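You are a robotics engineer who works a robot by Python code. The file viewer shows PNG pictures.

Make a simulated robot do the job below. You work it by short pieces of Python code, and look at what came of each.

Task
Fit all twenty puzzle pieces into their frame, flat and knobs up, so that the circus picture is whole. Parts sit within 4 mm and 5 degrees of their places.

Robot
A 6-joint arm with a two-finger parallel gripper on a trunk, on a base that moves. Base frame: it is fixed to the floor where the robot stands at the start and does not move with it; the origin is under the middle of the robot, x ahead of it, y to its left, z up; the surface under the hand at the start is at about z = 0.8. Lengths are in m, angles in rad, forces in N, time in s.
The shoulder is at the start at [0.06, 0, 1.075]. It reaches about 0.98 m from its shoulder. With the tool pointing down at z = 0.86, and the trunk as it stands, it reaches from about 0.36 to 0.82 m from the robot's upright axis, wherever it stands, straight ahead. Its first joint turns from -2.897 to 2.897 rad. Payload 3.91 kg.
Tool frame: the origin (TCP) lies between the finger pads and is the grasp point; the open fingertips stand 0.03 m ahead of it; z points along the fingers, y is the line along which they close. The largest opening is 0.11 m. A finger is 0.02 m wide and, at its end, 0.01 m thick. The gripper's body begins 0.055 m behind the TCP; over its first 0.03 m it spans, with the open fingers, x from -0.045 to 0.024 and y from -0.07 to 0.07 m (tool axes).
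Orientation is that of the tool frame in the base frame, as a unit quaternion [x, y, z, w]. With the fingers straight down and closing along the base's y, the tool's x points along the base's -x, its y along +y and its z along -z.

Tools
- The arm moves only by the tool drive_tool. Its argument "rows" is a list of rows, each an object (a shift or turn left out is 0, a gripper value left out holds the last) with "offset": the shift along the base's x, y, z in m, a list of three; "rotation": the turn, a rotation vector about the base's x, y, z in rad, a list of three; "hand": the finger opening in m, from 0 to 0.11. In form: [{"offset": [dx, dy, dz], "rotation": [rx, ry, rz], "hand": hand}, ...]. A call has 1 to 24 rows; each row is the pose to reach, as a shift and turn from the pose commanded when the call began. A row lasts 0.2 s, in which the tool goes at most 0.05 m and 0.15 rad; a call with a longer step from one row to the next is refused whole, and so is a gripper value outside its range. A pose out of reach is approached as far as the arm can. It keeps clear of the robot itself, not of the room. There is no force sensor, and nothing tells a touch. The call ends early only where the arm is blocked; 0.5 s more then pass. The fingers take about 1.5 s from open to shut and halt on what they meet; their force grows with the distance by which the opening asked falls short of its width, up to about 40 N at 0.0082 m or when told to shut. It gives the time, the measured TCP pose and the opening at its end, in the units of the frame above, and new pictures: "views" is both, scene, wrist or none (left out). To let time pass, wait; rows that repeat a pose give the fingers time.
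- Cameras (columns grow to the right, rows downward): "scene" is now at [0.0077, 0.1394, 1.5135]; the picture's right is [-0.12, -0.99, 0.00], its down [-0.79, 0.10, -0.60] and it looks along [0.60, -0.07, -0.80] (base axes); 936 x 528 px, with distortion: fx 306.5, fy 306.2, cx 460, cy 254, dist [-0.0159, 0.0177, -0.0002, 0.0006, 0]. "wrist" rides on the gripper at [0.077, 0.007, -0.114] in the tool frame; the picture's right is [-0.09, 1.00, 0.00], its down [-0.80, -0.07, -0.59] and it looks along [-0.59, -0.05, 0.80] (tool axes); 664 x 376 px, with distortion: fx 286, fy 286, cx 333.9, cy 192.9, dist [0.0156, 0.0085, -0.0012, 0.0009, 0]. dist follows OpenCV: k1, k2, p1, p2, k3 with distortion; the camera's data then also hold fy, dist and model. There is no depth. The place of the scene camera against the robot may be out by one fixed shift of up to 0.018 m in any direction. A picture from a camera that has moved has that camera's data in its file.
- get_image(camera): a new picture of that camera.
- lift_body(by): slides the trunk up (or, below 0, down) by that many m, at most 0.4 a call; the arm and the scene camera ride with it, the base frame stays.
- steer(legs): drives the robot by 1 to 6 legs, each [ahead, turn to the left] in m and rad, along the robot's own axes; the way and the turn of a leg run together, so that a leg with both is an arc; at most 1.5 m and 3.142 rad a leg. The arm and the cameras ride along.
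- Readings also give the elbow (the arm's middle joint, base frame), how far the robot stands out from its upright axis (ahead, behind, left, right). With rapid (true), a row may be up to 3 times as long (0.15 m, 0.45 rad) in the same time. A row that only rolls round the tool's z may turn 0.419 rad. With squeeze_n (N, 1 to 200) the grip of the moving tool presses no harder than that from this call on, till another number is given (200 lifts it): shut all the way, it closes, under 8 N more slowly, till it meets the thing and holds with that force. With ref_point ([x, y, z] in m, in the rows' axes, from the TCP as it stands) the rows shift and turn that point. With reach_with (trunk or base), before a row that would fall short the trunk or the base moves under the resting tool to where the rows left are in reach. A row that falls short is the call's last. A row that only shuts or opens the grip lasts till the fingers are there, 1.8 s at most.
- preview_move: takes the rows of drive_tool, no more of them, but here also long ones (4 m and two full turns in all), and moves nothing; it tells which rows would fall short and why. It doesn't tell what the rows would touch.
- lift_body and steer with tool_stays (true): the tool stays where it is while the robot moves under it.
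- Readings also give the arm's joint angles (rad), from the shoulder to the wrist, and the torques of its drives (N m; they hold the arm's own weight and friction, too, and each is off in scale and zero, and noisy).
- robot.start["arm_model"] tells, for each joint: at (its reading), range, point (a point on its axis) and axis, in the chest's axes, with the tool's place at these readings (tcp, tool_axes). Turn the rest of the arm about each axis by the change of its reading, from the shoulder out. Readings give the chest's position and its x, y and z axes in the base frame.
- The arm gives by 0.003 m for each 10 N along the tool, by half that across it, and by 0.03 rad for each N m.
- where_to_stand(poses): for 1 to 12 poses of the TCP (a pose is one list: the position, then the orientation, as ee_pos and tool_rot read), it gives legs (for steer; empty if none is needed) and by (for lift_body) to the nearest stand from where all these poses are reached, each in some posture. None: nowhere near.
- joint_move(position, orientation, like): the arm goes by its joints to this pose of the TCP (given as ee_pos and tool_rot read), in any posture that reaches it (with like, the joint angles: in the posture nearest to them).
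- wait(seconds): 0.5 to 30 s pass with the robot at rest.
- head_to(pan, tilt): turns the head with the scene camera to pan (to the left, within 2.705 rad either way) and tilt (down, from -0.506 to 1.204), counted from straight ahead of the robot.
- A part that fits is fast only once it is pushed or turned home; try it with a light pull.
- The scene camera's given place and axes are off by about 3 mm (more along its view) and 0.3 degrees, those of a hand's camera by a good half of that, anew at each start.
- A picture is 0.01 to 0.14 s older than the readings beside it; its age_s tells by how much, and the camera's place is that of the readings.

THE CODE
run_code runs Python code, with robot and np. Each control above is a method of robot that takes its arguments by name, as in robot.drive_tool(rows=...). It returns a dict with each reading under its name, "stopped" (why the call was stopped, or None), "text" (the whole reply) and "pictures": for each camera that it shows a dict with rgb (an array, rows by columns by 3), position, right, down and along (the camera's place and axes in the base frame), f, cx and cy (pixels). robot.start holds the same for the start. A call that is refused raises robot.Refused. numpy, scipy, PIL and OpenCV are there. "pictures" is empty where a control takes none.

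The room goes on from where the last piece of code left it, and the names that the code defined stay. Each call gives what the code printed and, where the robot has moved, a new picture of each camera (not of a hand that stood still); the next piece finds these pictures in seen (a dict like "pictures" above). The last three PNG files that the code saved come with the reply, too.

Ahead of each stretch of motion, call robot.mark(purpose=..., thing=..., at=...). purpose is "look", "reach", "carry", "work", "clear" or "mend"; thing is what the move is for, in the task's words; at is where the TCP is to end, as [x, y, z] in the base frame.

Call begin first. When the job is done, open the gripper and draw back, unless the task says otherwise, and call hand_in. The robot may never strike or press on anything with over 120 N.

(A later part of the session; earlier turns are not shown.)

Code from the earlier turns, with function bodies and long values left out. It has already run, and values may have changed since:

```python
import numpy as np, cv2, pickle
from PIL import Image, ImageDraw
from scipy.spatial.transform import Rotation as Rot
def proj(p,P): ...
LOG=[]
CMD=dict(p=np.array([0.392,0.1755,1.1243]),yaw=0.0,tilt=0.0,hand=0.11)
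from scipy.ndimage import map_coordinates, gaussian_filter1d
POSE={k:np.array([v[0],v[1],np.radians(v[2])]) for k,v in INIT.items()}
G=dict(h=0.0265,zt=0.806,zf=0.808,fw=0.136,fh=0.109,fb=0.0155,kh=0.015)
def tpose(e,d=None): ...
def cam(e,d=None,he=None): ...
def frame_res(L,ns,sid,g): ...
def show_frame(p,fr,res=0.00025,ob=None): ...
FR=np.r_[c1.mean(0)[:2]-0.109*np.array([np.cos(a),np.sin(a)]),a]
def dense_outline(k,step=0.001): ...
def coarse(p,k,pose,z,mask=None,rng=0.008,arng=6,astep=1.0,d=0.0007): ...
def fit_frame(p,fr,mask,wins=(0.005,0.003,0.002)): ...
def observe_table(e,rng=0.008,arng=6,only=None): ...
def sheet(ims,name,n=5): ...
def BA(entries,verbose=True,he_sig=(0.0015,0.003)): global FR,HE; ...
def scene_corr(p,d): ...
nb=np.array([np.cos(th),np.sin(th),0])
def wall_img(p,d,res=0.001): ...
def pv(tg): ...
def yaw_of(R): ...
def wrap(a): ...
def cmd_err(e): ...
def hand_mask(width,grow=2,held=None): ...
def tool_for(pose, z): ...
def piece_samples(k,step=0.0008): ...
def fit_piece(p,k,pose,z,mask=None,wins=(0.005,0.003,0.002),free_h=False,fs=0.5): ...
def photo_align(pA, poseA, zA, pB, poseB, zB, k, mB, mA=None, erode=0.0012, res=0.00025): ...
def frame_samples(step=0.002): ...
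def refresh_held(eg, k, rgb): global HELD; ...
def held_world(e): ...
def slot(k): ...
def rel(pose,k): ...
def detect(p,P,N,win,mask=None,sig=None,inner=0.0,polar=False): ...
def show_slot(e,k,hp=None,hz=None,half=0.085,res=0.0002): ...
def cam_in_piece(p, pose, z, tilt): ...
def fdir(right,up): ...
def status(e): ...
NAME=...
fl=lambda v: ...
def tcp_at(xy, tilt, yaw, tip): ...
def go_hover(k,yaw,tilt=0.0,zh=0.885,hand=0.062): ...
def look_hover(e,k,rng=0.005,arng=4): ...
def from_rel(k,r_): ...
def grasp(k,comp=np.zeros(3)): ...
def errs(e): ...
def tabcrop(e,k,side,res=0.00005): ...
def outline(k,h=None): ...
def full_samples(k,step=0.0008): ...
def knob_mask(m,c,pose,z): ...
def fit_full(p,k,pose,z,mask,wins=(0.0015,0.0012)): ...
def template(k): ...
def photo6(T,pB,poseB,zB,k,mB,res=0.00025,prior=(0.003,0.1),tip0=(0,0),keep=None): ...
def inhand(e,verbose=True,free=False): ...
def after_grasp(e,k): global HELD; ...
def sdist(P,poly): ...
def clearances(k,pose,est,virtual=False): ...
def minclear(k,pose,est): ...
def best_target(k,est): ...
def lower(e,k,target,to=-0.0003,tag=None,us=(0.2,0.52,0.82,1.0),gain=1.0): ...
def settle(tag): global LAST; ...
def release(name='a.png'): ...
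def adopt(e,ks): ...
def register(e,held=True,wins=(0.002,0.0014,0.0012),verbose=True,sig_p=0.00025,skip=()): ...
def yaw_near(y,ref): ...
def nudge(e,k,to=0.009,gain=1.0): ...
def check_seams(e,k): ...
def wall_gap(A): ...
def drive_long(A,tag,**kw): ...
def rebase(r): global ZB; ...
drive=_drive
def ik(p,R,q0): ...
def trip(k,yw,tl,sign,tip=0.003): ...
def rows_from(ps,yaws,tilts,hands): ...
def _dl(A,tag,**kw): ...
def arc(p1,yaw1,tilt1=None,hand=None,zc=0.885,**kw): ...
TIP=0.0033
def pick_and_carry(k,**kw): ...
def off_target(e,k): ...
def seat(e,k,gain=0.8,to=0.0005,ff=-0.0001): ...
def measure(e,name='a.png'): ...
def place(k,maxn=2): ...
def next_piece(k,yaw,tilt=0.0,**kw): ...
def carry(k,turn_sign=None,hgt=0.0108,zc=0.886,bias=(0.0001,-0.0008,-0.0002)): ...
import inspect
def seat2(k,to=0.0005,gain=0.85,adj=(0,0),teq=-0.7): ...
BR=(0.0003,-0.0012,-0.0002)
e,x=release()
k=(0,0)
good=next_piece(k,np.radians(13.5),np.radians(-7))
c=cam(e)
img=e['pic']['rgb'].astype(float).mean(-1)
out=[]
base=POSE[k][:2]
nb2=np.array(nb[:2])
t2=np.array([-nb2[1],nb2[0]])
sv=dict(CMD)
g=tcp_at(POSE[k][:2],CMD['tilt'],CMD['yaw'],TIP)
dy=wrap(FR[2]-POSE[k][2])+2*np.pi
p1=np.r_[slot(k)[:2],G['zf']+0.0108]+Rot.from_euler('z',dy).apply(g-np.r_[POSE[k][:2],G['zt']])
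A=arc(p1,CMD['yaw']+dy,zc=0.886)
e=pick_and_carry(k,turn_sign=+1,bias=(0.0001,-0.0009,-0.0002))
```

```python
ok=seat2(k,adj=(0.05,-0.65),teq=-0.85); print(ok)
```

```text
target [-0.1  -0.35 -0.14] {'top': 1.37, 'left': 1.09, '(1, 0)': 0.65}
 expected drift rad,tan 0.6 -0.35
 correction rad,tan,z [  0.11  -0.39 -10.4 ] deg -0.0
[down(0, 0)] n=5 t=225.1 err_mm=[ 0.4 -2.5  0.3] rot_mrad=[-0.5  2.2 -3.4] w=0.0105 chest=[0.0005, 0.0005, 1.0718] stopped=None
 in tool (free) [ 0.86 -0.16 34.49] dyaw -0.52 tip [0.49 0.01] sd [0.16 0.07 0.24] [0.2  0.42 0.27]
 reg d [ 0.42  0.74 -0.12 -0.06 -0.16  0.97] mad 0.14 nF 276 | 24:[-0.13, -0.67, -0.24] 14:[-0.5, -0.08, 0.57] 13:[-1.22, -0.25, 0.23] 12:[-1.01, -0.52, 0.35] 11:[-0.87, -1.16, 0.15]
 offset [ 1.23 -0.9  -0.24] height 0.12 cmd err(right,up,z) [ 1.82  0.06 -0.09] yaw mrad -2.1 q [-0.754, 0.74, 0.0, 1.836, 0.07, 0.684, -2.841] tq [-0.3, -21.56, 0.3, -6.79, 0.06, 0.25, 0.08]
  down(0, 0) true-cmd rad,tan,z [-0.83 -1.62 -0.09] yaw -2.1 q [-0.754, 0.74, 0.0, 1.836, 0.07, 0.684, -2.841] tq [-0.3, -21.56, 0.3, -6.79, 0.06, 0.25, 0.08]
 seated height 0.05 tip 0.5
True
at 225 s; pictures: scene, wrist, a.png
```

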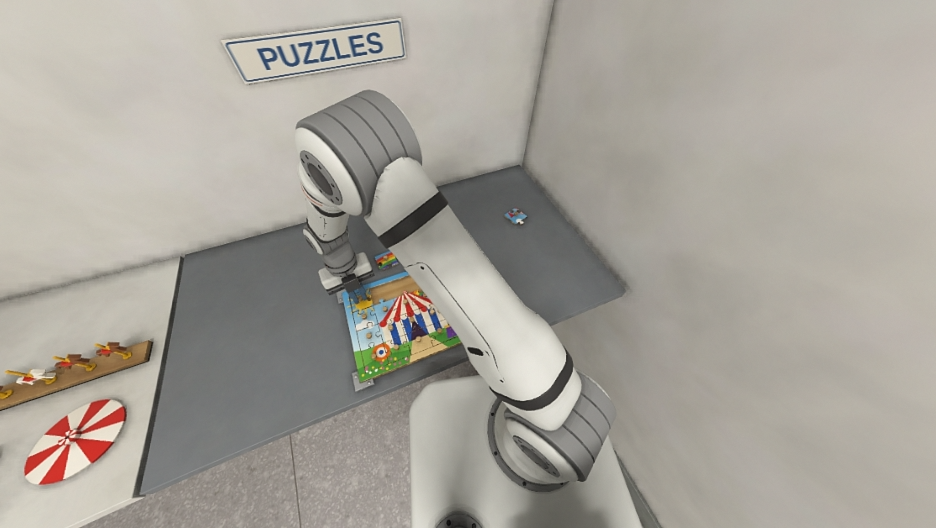

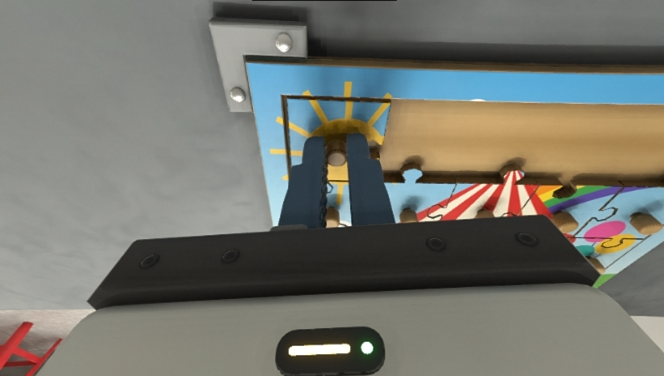

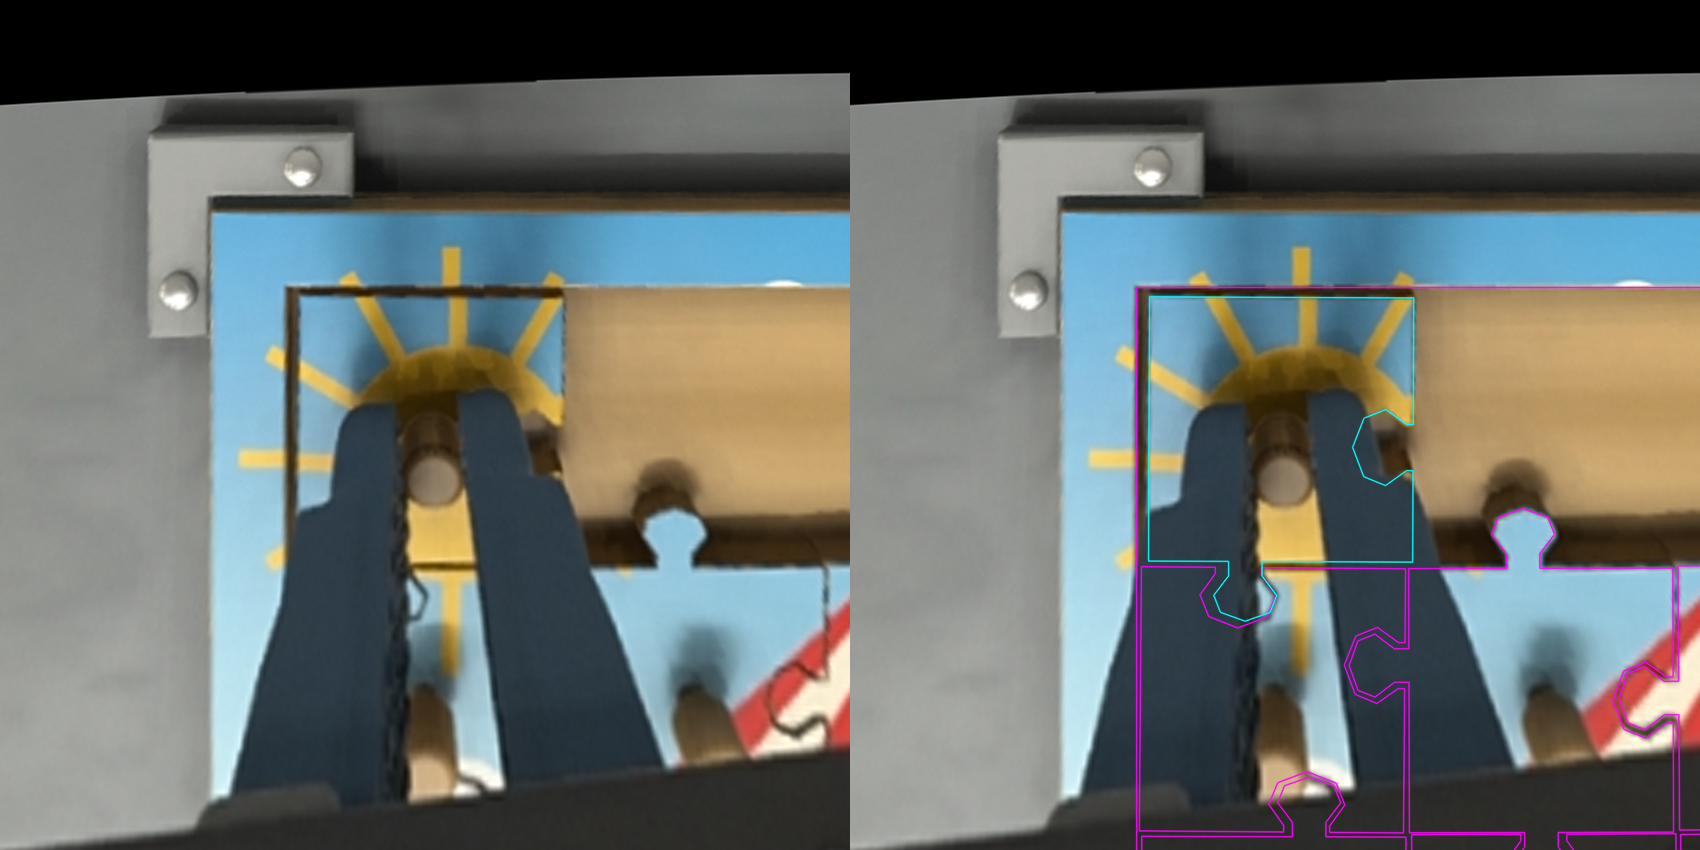

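```python
def slide(k,right,up,dyaw=0.0,purpose='work'):
    d=fdir(right,up); p=CMD['p']+np.r_[d[:2],0]
    robot.mark(purpose=purpose,thing=NAME[k],at=fl(p))
    e=drive([CMD['p']+(p-CMD['p'])*0.6,p],[CMD['yaw']+dyaw*0.6,CMD['yaw']+dyaw],[CMD['tilt']]*2,[CMD['hand']]*2,tag=f'slide{k}')
    x=inhand(e,free=True); register(e,sig_p=0.0004); hp,hz=status(e); errs(e)
    Image.fromarray(show_slot(e,k,hp)).save('a.png'); return e,hp
e,hp=slide(k,-1.1,0.0)
```

```text
[slide(0, 0)] n=2 t=225.7 err_mm=[ 1.4 -1.8 -0.3] rot_mrad=[ 1.6  2.7 -1.1] w=0.0105 chest=[0.0003, 0.0004, 1.0718] stopped=None
 in tool (free) [ 0.84 -0.14 34.5 ] dyaw -0.74 tip [0.35 0.1 ] sd [0.16 0.07 0.24] [0.2  0.42 0.27]
 reg d [-0.32  0.41  0.01 -0.8  -0.1   0.28] mad 0.13 nF 256 | 24:[-0.13, -0.88, -0.32] 14:[-0.52, -0.26, 0.68] 13:[-1.27, -0.38, 0.18] 12:[-0.99, -0.54, 0.45] 11:[-0.91, -1.24, 0.03]
 offset [-0.05 -0.2  -0.22] height -0.12 cmd err(right,up,z) [ 1.66  0.79 -0.33] yaw mrad -1.8 q [-0.756, 0.742, 0.0, 1.833, 0.07, 0.686, -2.84] tq [-0.06, -20.99, 0.22, -6.73, -0.01, 0.19, 0.02]
  slide(0, 0) true-cmd rad,tan,z [-0.12 -1.83 -0.33] yaw -1.8 q [-0.756, 0.742, 0.0, 1.833, 0.07, 0.686, -2.84] tq [-0.06, -20.99, 0.22, -6.73, -0.01, 0.19, 0.02]
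at 226 s; pictures: scene, wrist, a.png
```

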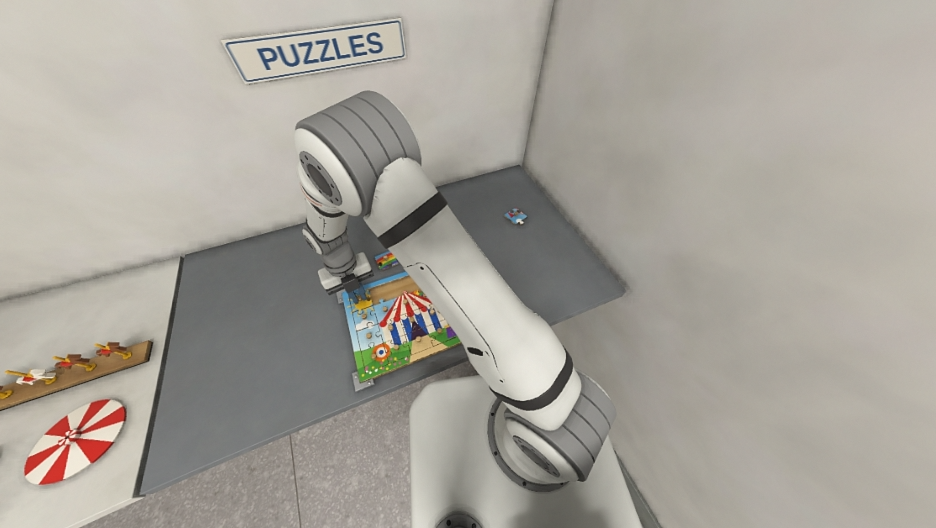

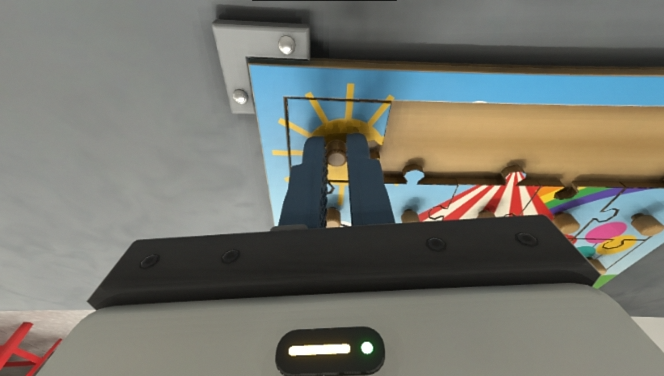

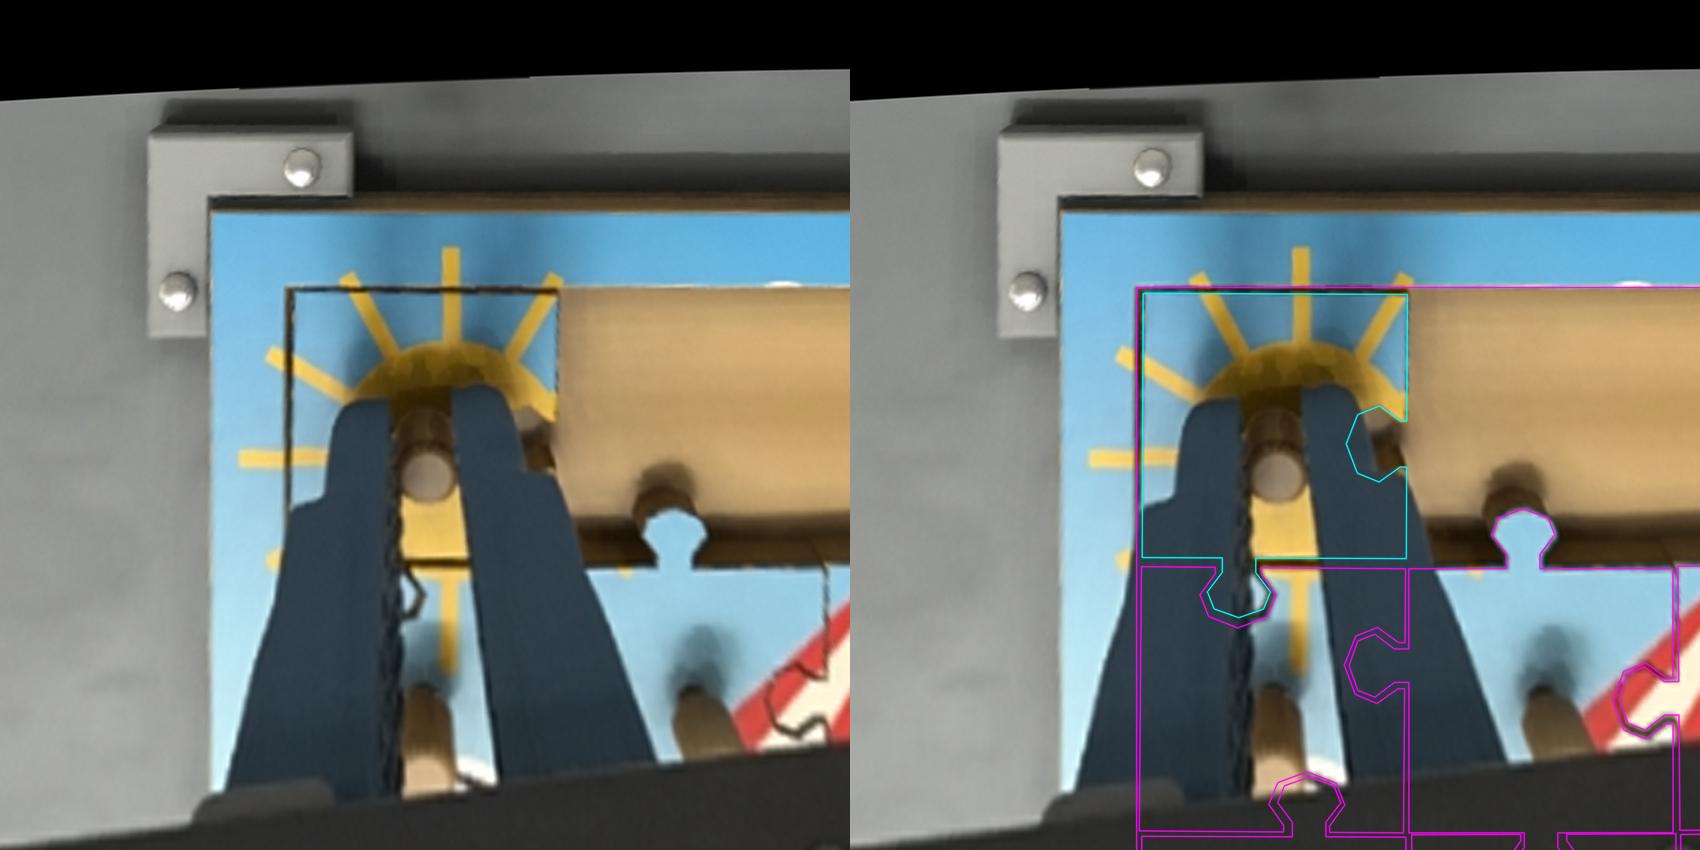

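```python
e,x=release(); assert abs(x[3]-G['zf'])<0.0015
k=(0,1); good=next_piece(k,POSE[k][2],0.0); print(good)
```

```text
[open(0, 0)] n=1 t=226.6 err_mm=[ 1.6 -1.6 -0.7] rot_mrad=[ 1.6  2.7 -1.1] w=0.0245 chest=[0.0003, 0.0005, 1.0718] stopped=None
 reg d [-0.29  0.44  0.09 -0.62 -0.24  0.33] mad 0.12 nF 238 | 24:[-0.14, -0.66, -0.21] 14:[-0.54, -0.22, 0.42] 13:[-1.23, -0.24, 0.16] 12:[-1.0, -0.59, 0.35] 11:[-0.81, -1.29, 0.05] 10:[-0.89, -0.96, -0.32]
 released: offset [-0.19 -0.08 -1.37] free fit [-0.19 -0.06 -1.45] height 0.04 tip [0.33 0.06]
  open(0, 0) true-cmd rad,tan,z [ 0.15 -1.83 -0.61] yaw -1.6 q [-0.756, 0.742, 0.0, 1.831, 0.07, 0.686, -2.84] tq [0.0, -21.63, 0.26, -6.34, 0.05, 0.17, 0.09]
[hover(0, 1)] n=15 t=230.2 err_mm=[ 2.2 -1.1 -0. ] rot_mrad=[2.4 3.2 4.5] w=0.0624 chest=[0.0004, 0.0005, 1.0718] stopped=None
  hover(0, 1) (0, 1) [615.7 165.9] 105.6 mad 0.07 [63, 42, 41, 43] sc 83 ppm 1.41
 seams (model, seen) [(7.0, 7.0), (-3.5, -3.5), (-3.5, -3.5)]
True
at 230 s; pictures: scene, wrist, a.png, b.png
```

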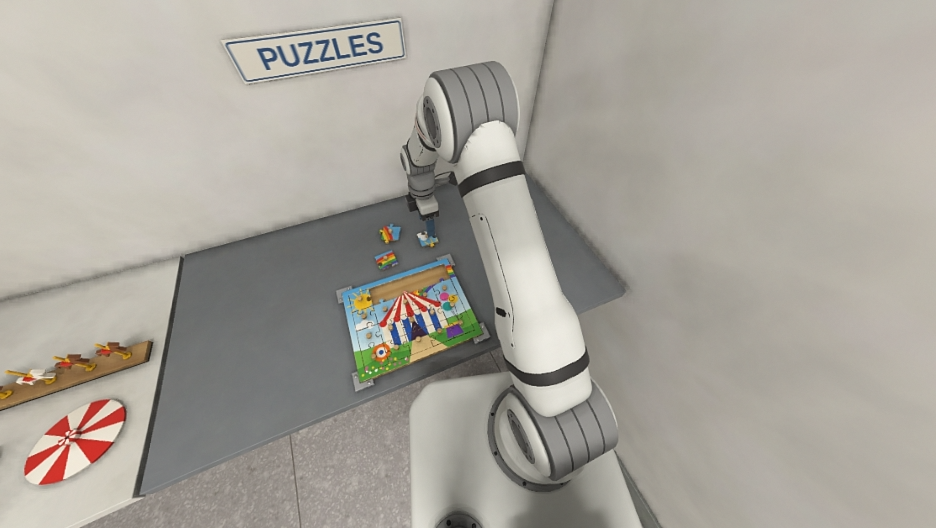

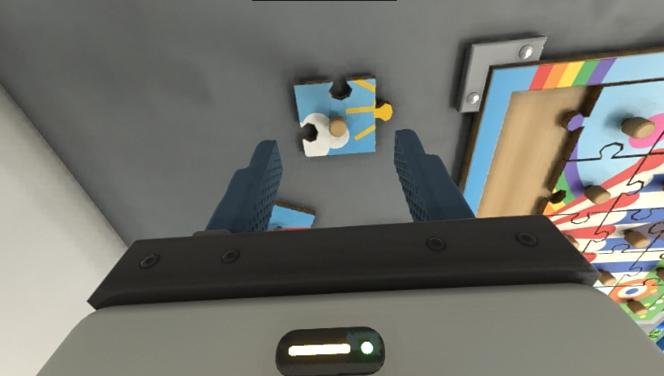

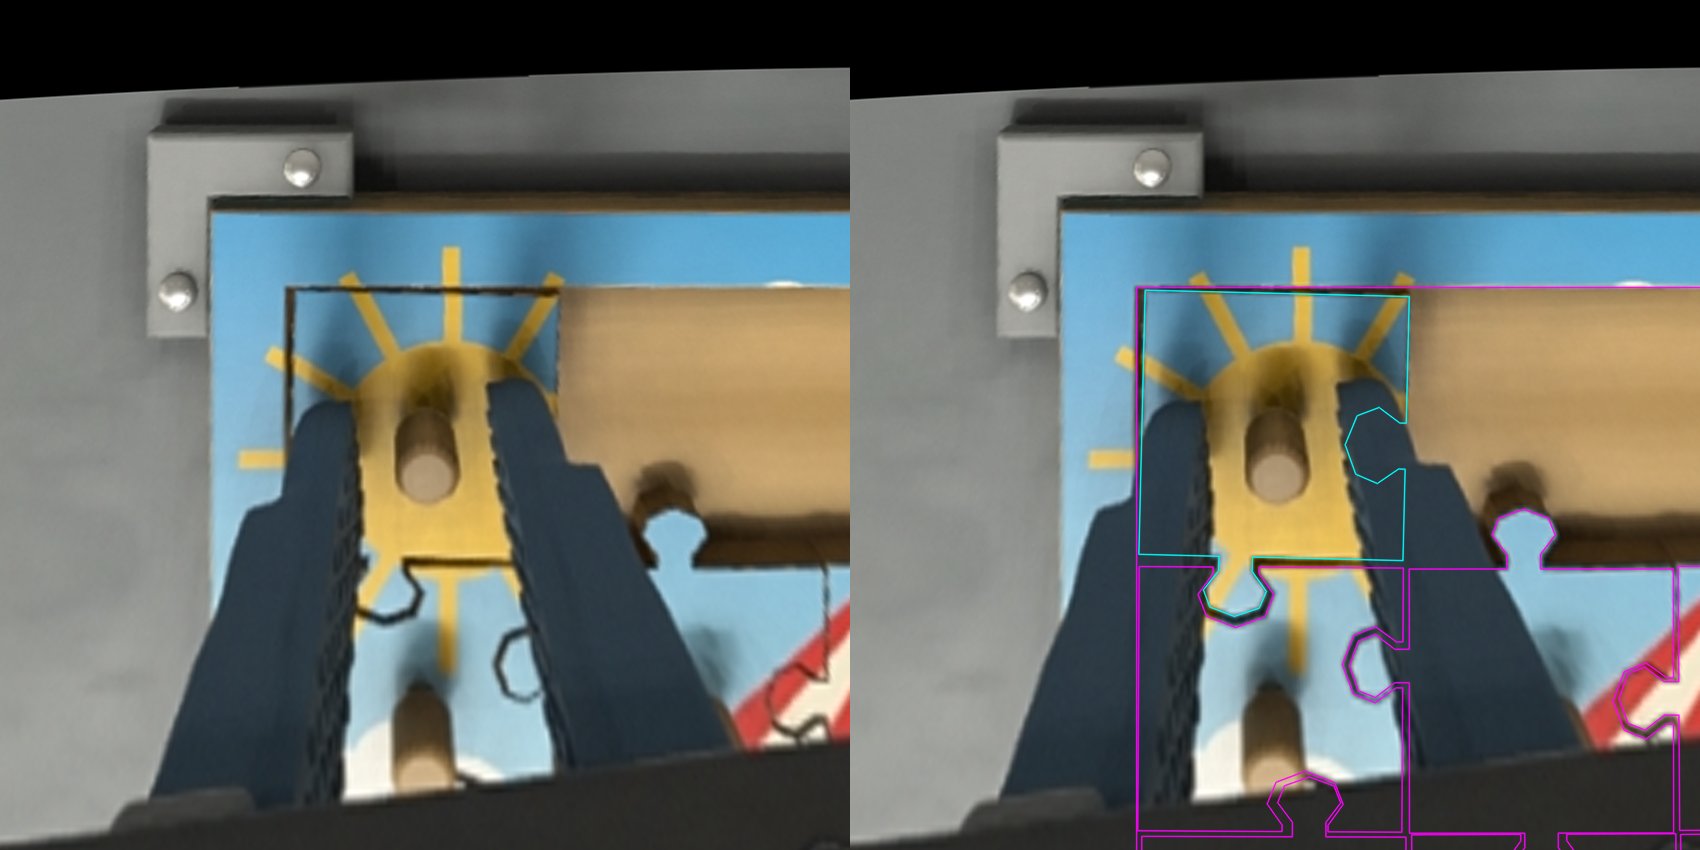

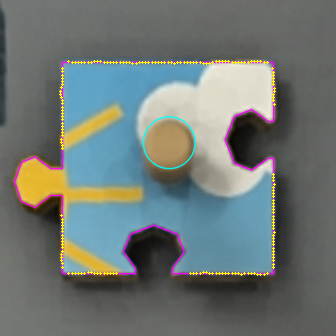

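```python
e=pick_and_carry(k,bias=(0.0002,-0.0011,-0.0002)); print(off_target(e,k))
```

```text
[grasp(0, 1)] n=6 t=233.4 err_mm=[-0.   0.7 -1.4] rot_mrad=[-0.4  2.8  0.1] w=0.0107 chest=[0.0003, 0.0004, 1.0718] stopped=None
 in tool (free) [ 1.47 -0.16 32.77] dyaw -0.03 tip [0.16 0.3 ] sd [0.07 0.12 0.26] [0.25 0.35 0.62]
 in tool [ 1.48 -0.17 32.75] dyaw 0.0 tip [0.01 0.11] sd [0.06 0.09 0.21] [0.15 0.19 0.21]
 grasp: width 0.0107 moved [-0.07 -0.71] -0.08 z-zt -0.46
  grasp(0, 1) true-cmd rad,tan,z [-0.36  0.77 -1.52] yaw 0.0 q [-0.291, 0.833, 0.0, 1.641, 0.002, 0.67, -1.553] tq [0.43, -23.01, 0.52, -7.11, 0.09, 0.09, 0.05]
[over(0, 1)] n=15 t=236.7 err_mm=[ 2.1 -0.8 -1.7] rot_mrad=[-0.3  2.  -3.7] w=0.0107 chest=[0.0003, 0.0006, 1.0718] stopped=None
[rest(0, 1)] t=237.2 err_mm=[ 2.2 -0.9 -1.4] rot_mrad=[ 0.   0.  -3.7]
 in tool (free) [ 1.19 -0.1  33.22] dyaw -0.27 tip [0.8  0.06] sd [0.06 0.11 0.25] [0.23 0.32 0.62]
 reg d [-0.67  0.27  0.55  0.3  -0.44  1.33] mad 0.11 nF 340 | 14:[-0.46, 0.11, 0.32] 13:[-1.14, -0.06, 0.21] 12:[-0.89, -0.34, 0.27] 11:[-0.49, -1.13, 0.2] 10:[-0.67, -0.64, -0.32] 00:[-0.12, -0.09, -1.14]
 offset [-0.71 -0.15 -0.38] height 10.02 cmd err(right,up,z) [ 0.58  0.97 -0.84] yaw mrad -1.1 q [-0.675, 0.648, 0.0, 2.0, 0.005, 0.496, 0.407] tq [0.07, -19.94, 0.69, -5.68, 0.03, 0.07, 0.01]
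 clearance {'top': 1.06, '(0, 0)': 0.32, '(1, 1)': 0.42}
(np.float64(0.6037887523282903), np.float64(0.08097502143362245), 0.32, 0.51)
at 237 s; pictures: scene, wrist, a.png
```

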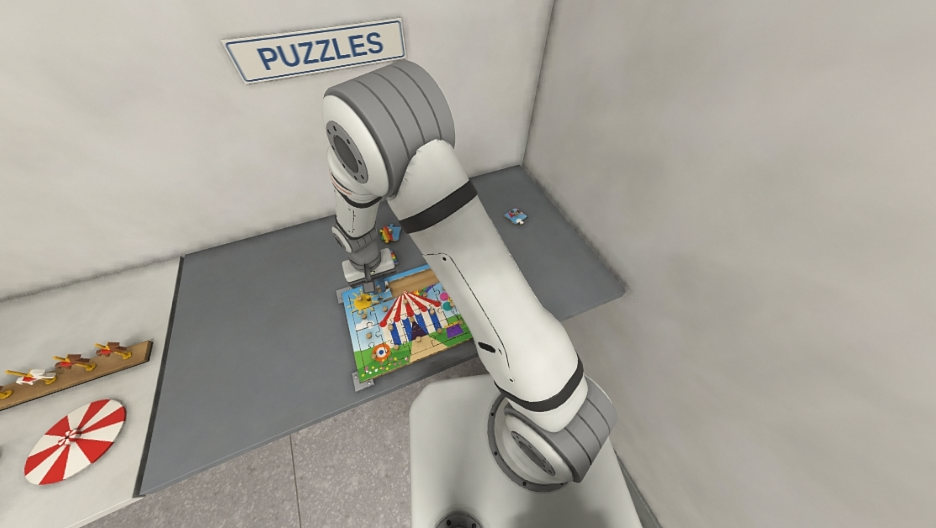

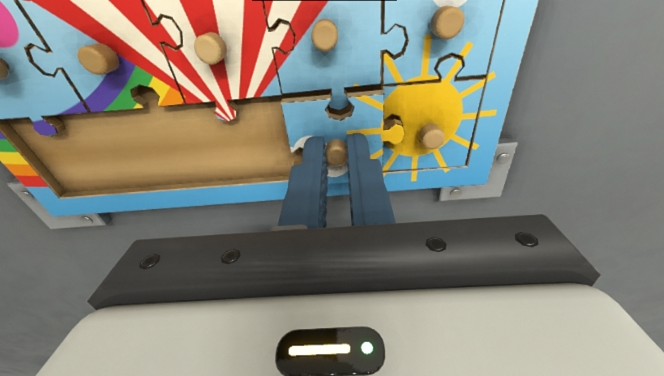

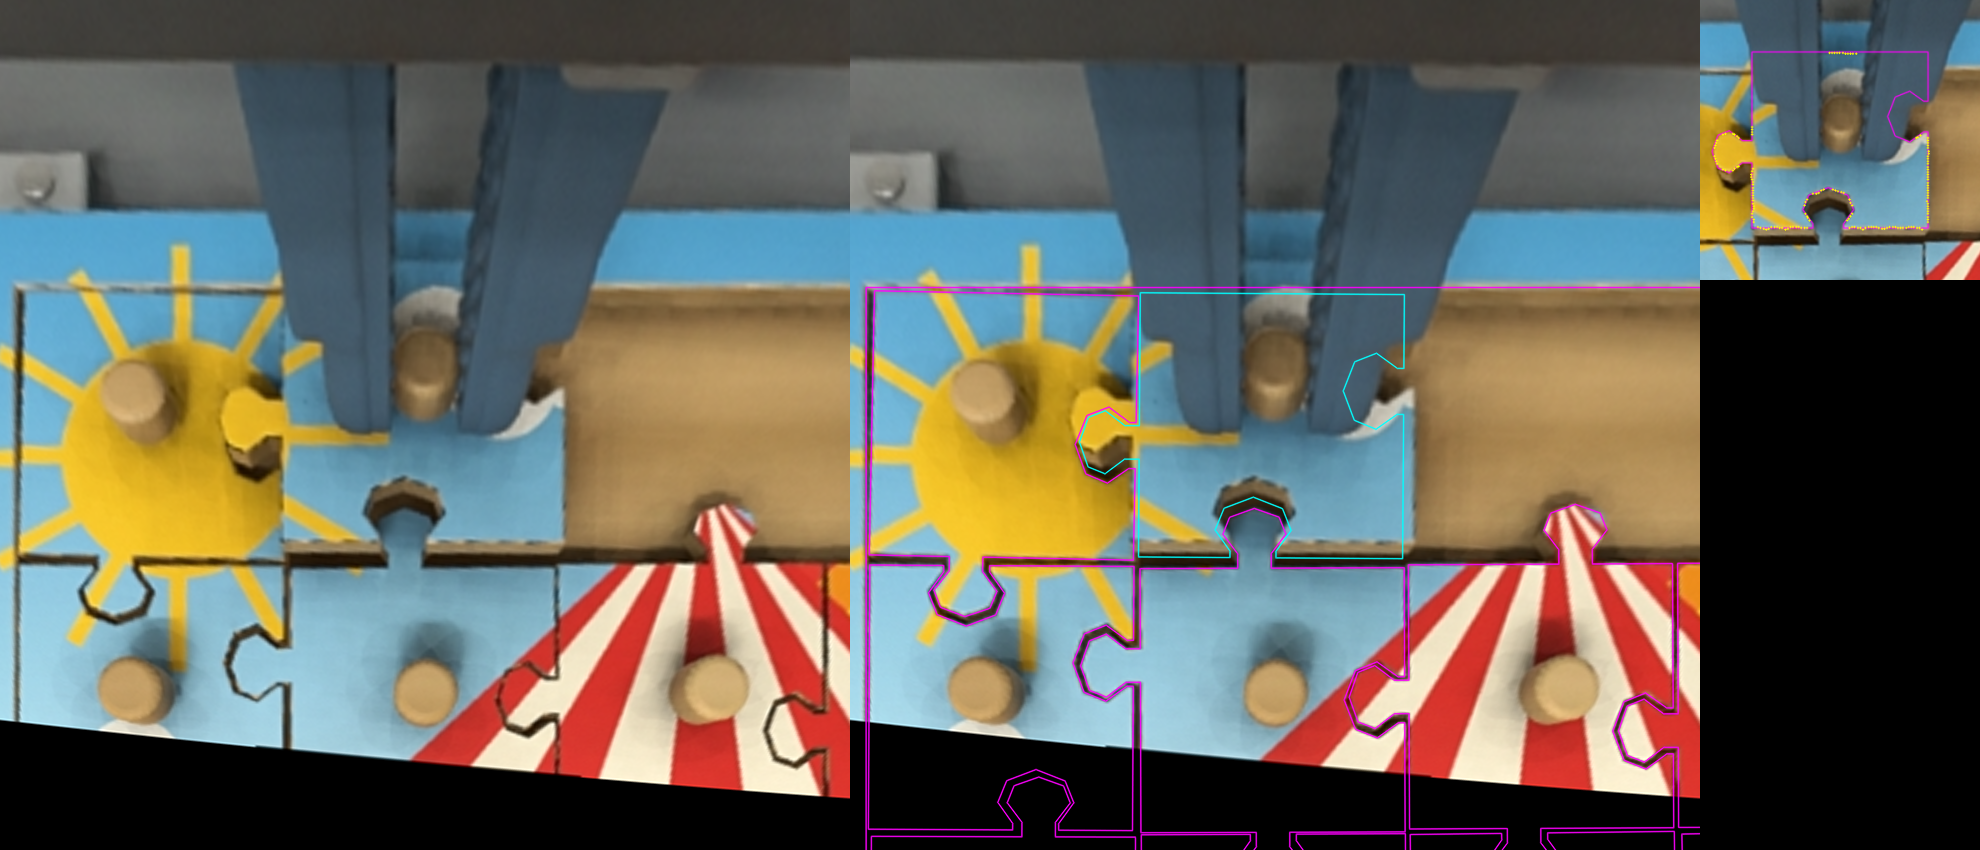

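```python
ok=seat2(k,gain=0.7,teq=-0.85); print(ok)
```

```text
target [-0.21 -0.47 -0.23] {'top': 1.45, '(0, 0)': 0.76, '(1, 1)': 0.51}
 expected drift rad,tan -0.03 0.15
 correction rad,tan,z [-0.33 -0.34 -9.52] deg 0.11
[down(0, 1)] n=5 t=238.5 err_mm=[ 0.2 -0.6 -0.4] rot_mrad=[ 0.   0.  -5.6] w=0.0107 chest=[0.0003, 0.0005, 1.0718] stopped=None
 in tool (free) [ 1.29 -0.07 33.2 ] dyaw -0.2 tip [-0.15  0.38] sd [0.07 0.11 0.25] [0.23 0.31 0.6 ]
 reg d [-0.04 -0.71  0.52 -0.26  0.78  1.7 ] mad 0.1 nF 333 | 14:[-0.45, 0.29, 0.23] 13:[-1.1, 0.13, 0.25] 12:[-0.67, -0.6, 0.6] 11:[-0.52, -1.43, -0.26] 10:[-0.58, -0.64, -0.51] 00:[-0.08, -0.59, -1.21]
 offset [-0.03 -1.52 -0.4 ] height 1.28 cmd err(right,up,z) [ 0.83 -0.19 -0.06] yaw mrad -3.3 q [-0.675, 0.665, 0.0, 2.005, 0.005, 0.473, 0.407] tq [-0.05, -19.8, 0.55, -5.67, -0.03, -0.01, 0.11]
  down(0, 1) true-cmd rad,tan,z [-0.5  -0.69 -0.06] yaw -3.3 q [-0.675, 0.665, 0.0, 2.005, 0.005, 0.473, 0.407] tq [-0.05, -19.8, 0.55, -5.67, -0.03, -0.01, 0.11]
 seated height 1.12 tip 0.4
True
at 239 s; pictures: scene, wrist, a.png
```

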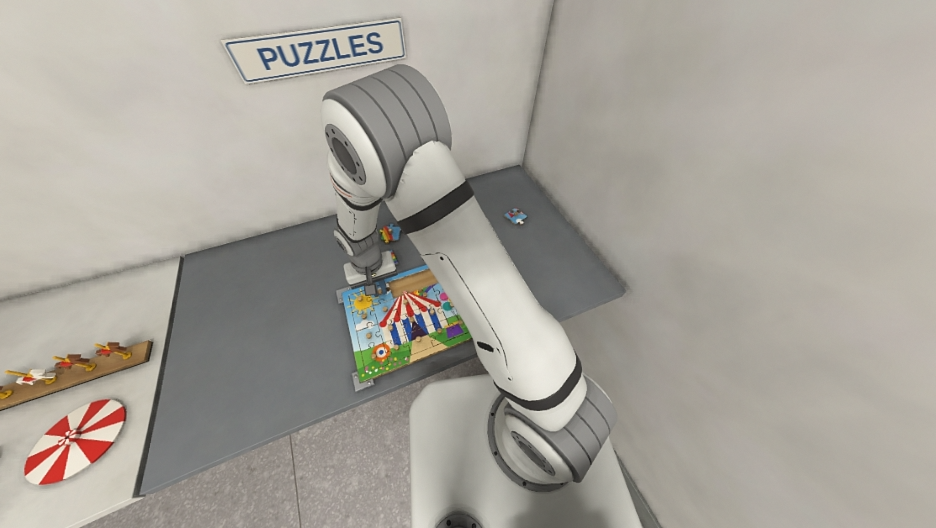

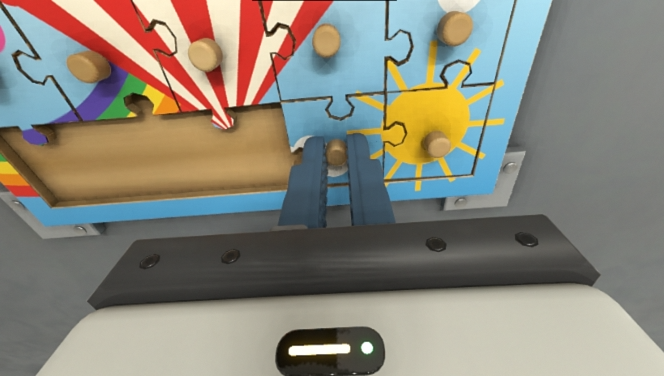

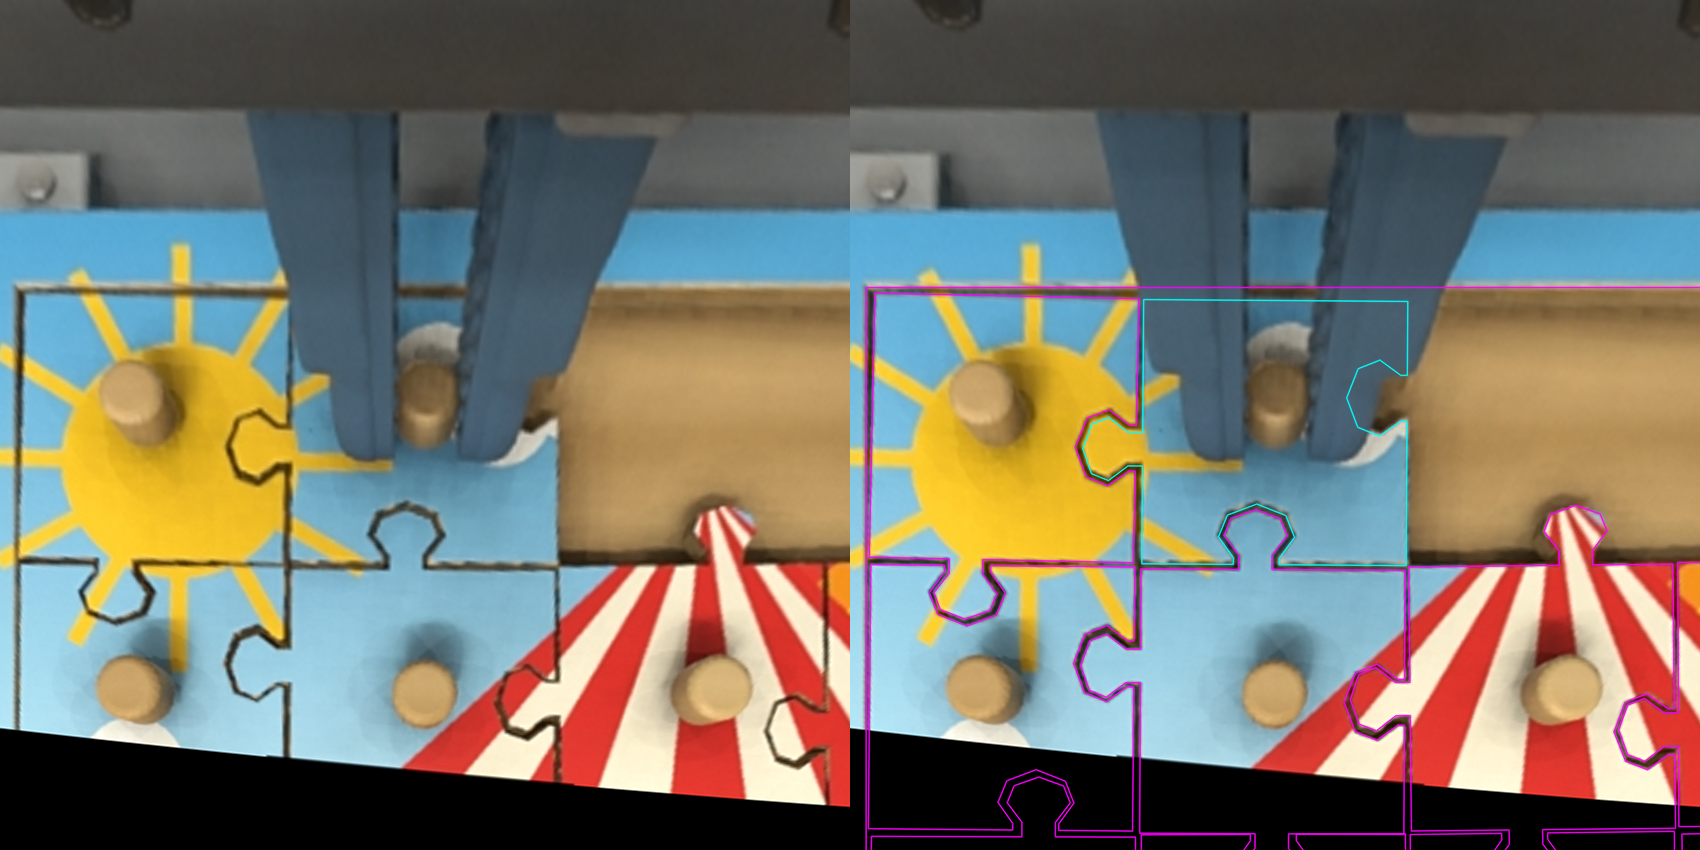

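```python
e,x=release(); assert abs(x[3]-G['zf'])<0.0015
k=(0,2); good=next_piece(k,POSE[k][2],0.0); print(good)
```

```text
[open(0, 1)] n=1 t=239.1 err_mm=[-0.2 -0.4 -0.3] rot_mrad=[-0.3  2.  -3.6] w=0.0236 chest=[0.0004, 0.0005, 1.0718] stopped=None
 reg d [-0.62 -0.62  0.66 -0.21  0.42  1.1 ] mad 0.1 nF 332 | 14:[-0.41, 0.34, 0.25] 13:[-1.05, 0.19, 0.27] 12:[-0.65, -0.58, 0.68] 11:[-0.54, -1.52, -0.26] 10:[-0.54, -0.71, -0.58] 00:[-0.11, -0.74, -1.07]
 released: offset [-0.35 -1.81 -0.67] free fit [-0.37 -1.77 -0.77] height -0.07 tip [-0.51 -0.01]
  open(0, 1) true-cmd rad,tan,z [-1.08  0.17  0.15] yaw -3.2 q [-0.677, 0.663, 0.0, 2.005, 0.005, 0.473, 0.408] tq [0.12, -19.31, 0.19, -6.18, 0.09, 0.04, 0.0]
 wall gaps mm 157 50
[hover(0, 2)] n=16 t=242.8 err_mm=[ 1.7 -1.4 -0.6] rot_mrad=[-3.5  1.9 -2. ] w=0.0618 chest=[0.0003, 0.0004, 1.0718] stopped=None
  hover(0, 2) (0, 2) [ 672.9 -125.1] 122.4 mad 0.1 [63, 41, 41, 44] sc 77 ppm 1.38
 seams (model, seen) [(-3.5, -3.5), (7.0, 7.0), (7.0, 7.0)]
True
at 243 s; pictures: scene, wrist, a.png, b.png
```

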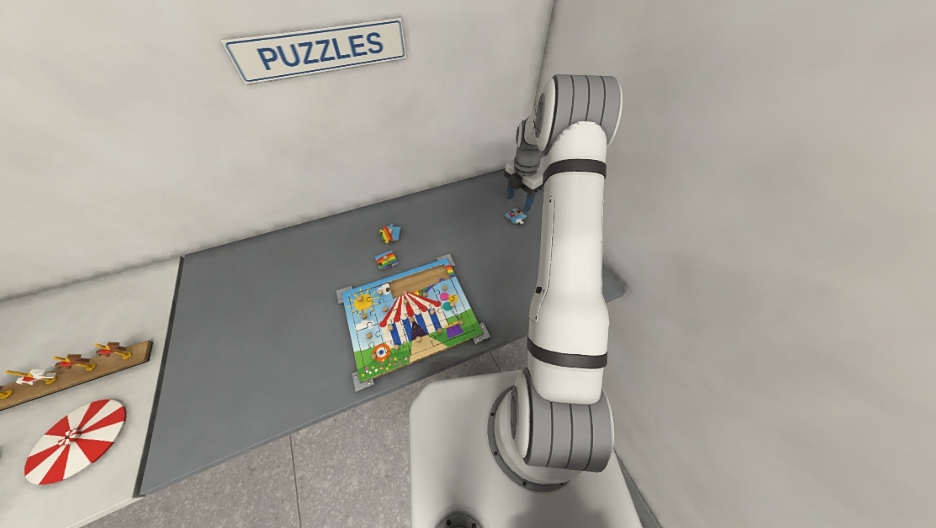

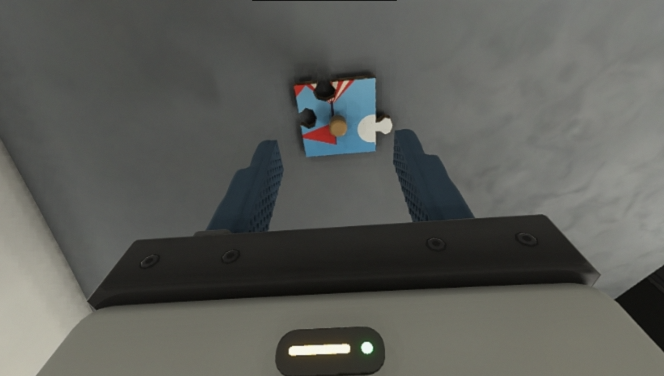

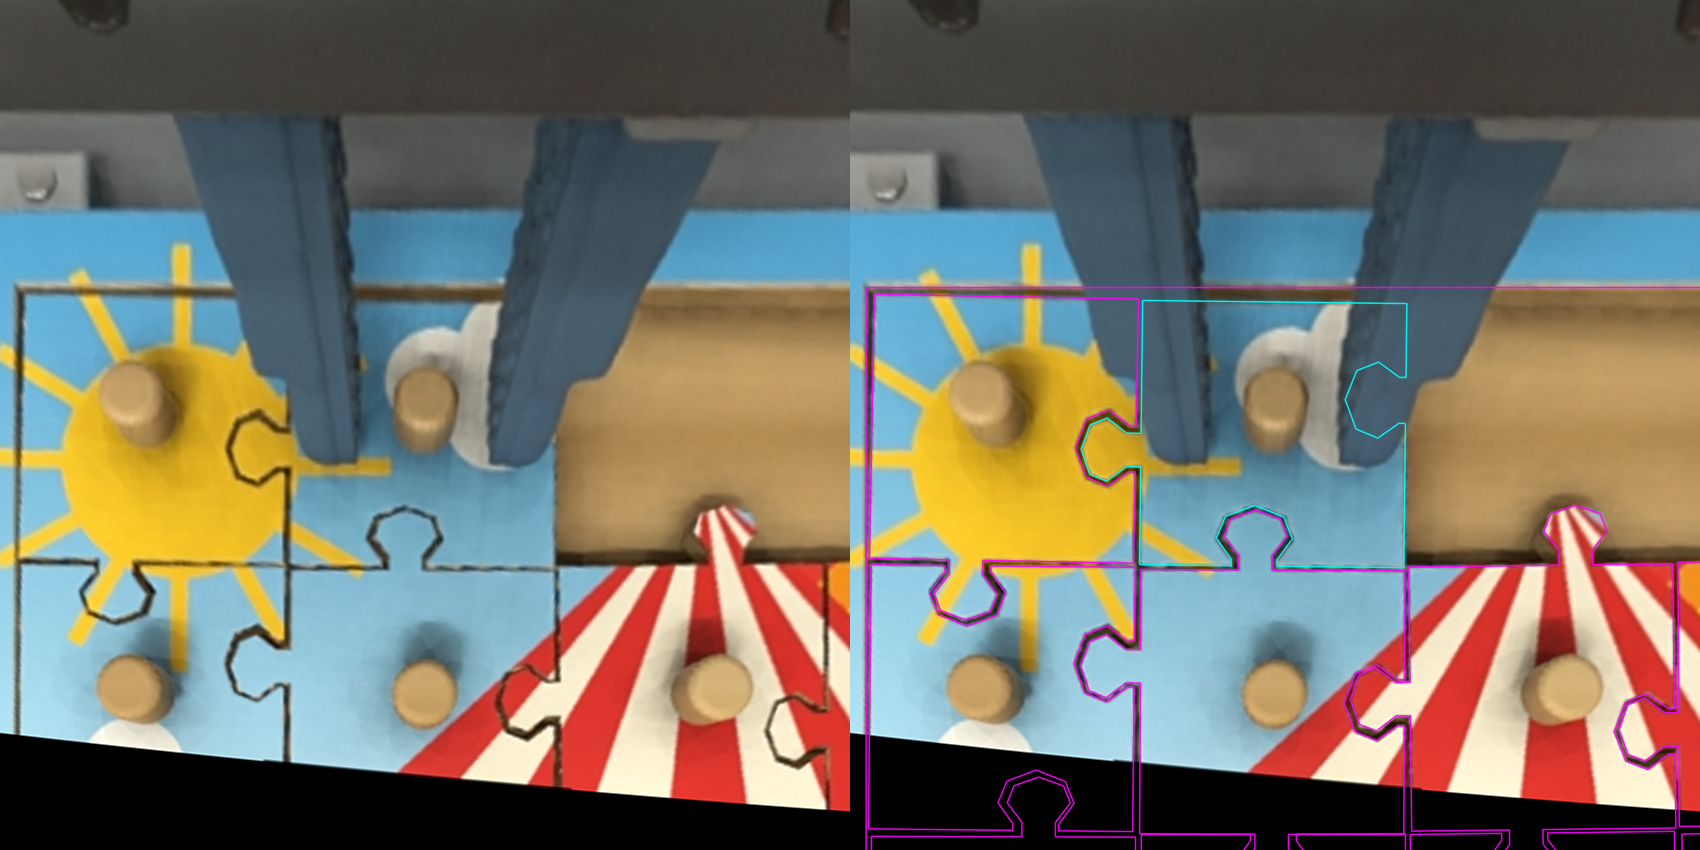

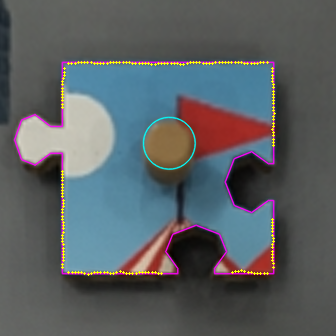

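```python
e=pick_and_carry(k,bias=BR); print(off_target(e,k))
```

```text
[grasp(0, 2)] n=6 t=245.3 err_mm=[ 2.4 -2.   1.1] rot_mrad=[-2.5  3.7 -2. ] w=0.0109 chest=[0.0004, 0.0004, 1.0718] stopped=None
 in tool (free) [-2.72 -0.2  34.46] dyaw 0.03 tip [-0.2   0.05] sd [0.08 0.13 0.29] [0.16 0.4  0.45]
 in tool [-2.74 -0.21 34.51] dyaw -0.0 tip [-0.04  0.  ] sd [0.07 0.11 0.24] [0.13 0.19 0.2 ]
 grasp: width 0.0109 moved [-0.14  0.29] -0.23 z-zt 0.2
  grasp(0, 2) true-cmd rad,tan,z [ 1.68 -1.8   0.9 ] yaw -2.9 q [0.202, 0.92, 0.0, 1.442, -0.005, 0.784, -2.332] tq [0.13, -24.71, 0.37, -7.72, 0.04, -0.04, 0.03]
 wall gaps mm 158 50
[over(0, 2)] n=17 t=249.2 err_mm=[ 3.3 -1.5  0. ] rot_mrad=[-2.  -0.3  3.9] w=0.0109 chest=[0.0004, 0.0005, 1.0718] stopped=None
[rest(0, 2)] t=249.7 err_mm=[ 3.2 -1.5  0.2] rot_mrad=[-2.  -0.3  5.8]
 in tool (free) [-2.77 -0.27 34.48] dyaw -0.21 tip [0.37 0.12] sd [0.06 0.12 0.25] [0.13 0.34 0.41]
 reg d [-0.69  0.16  0.23 -0.11  0.85 -0.59] mad 0.1 nF 400 | 14:[-0.35, 0.28, 0.37] 13:[-0.96, 0.12, 0.24] 12:[-0.59, -0.68, 0.69] 11:[-0.57, -1.72, -0.35] 10:[-0.55, -0.74, -0.53] 00:[-0.19, -0.76, -1.07] 01:[-0.31, -1.87, -0.62]
 offset [ 0.48 -0.06  0.94] height 11.28 cmd err(right,up,z) [1.88 1.35 0.32] yaw mrad 3.1 q [-0.571, 0.609, 0.0, 2.077, -0.003, 0.456, 0.286] tq [-0.34, -18.87, 0.34, -5.53, 0.02, 0.03, 0.04]
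 clearance {'top': 0.72, '(0, 1)': -0.38, '(1, 2)': -0.64}
(np.float64(1.2601659317513267), np.float64(0.04744906089213963), -0.64, 0.3)
at 250 s; pictures: scene, wrist, a.png
```

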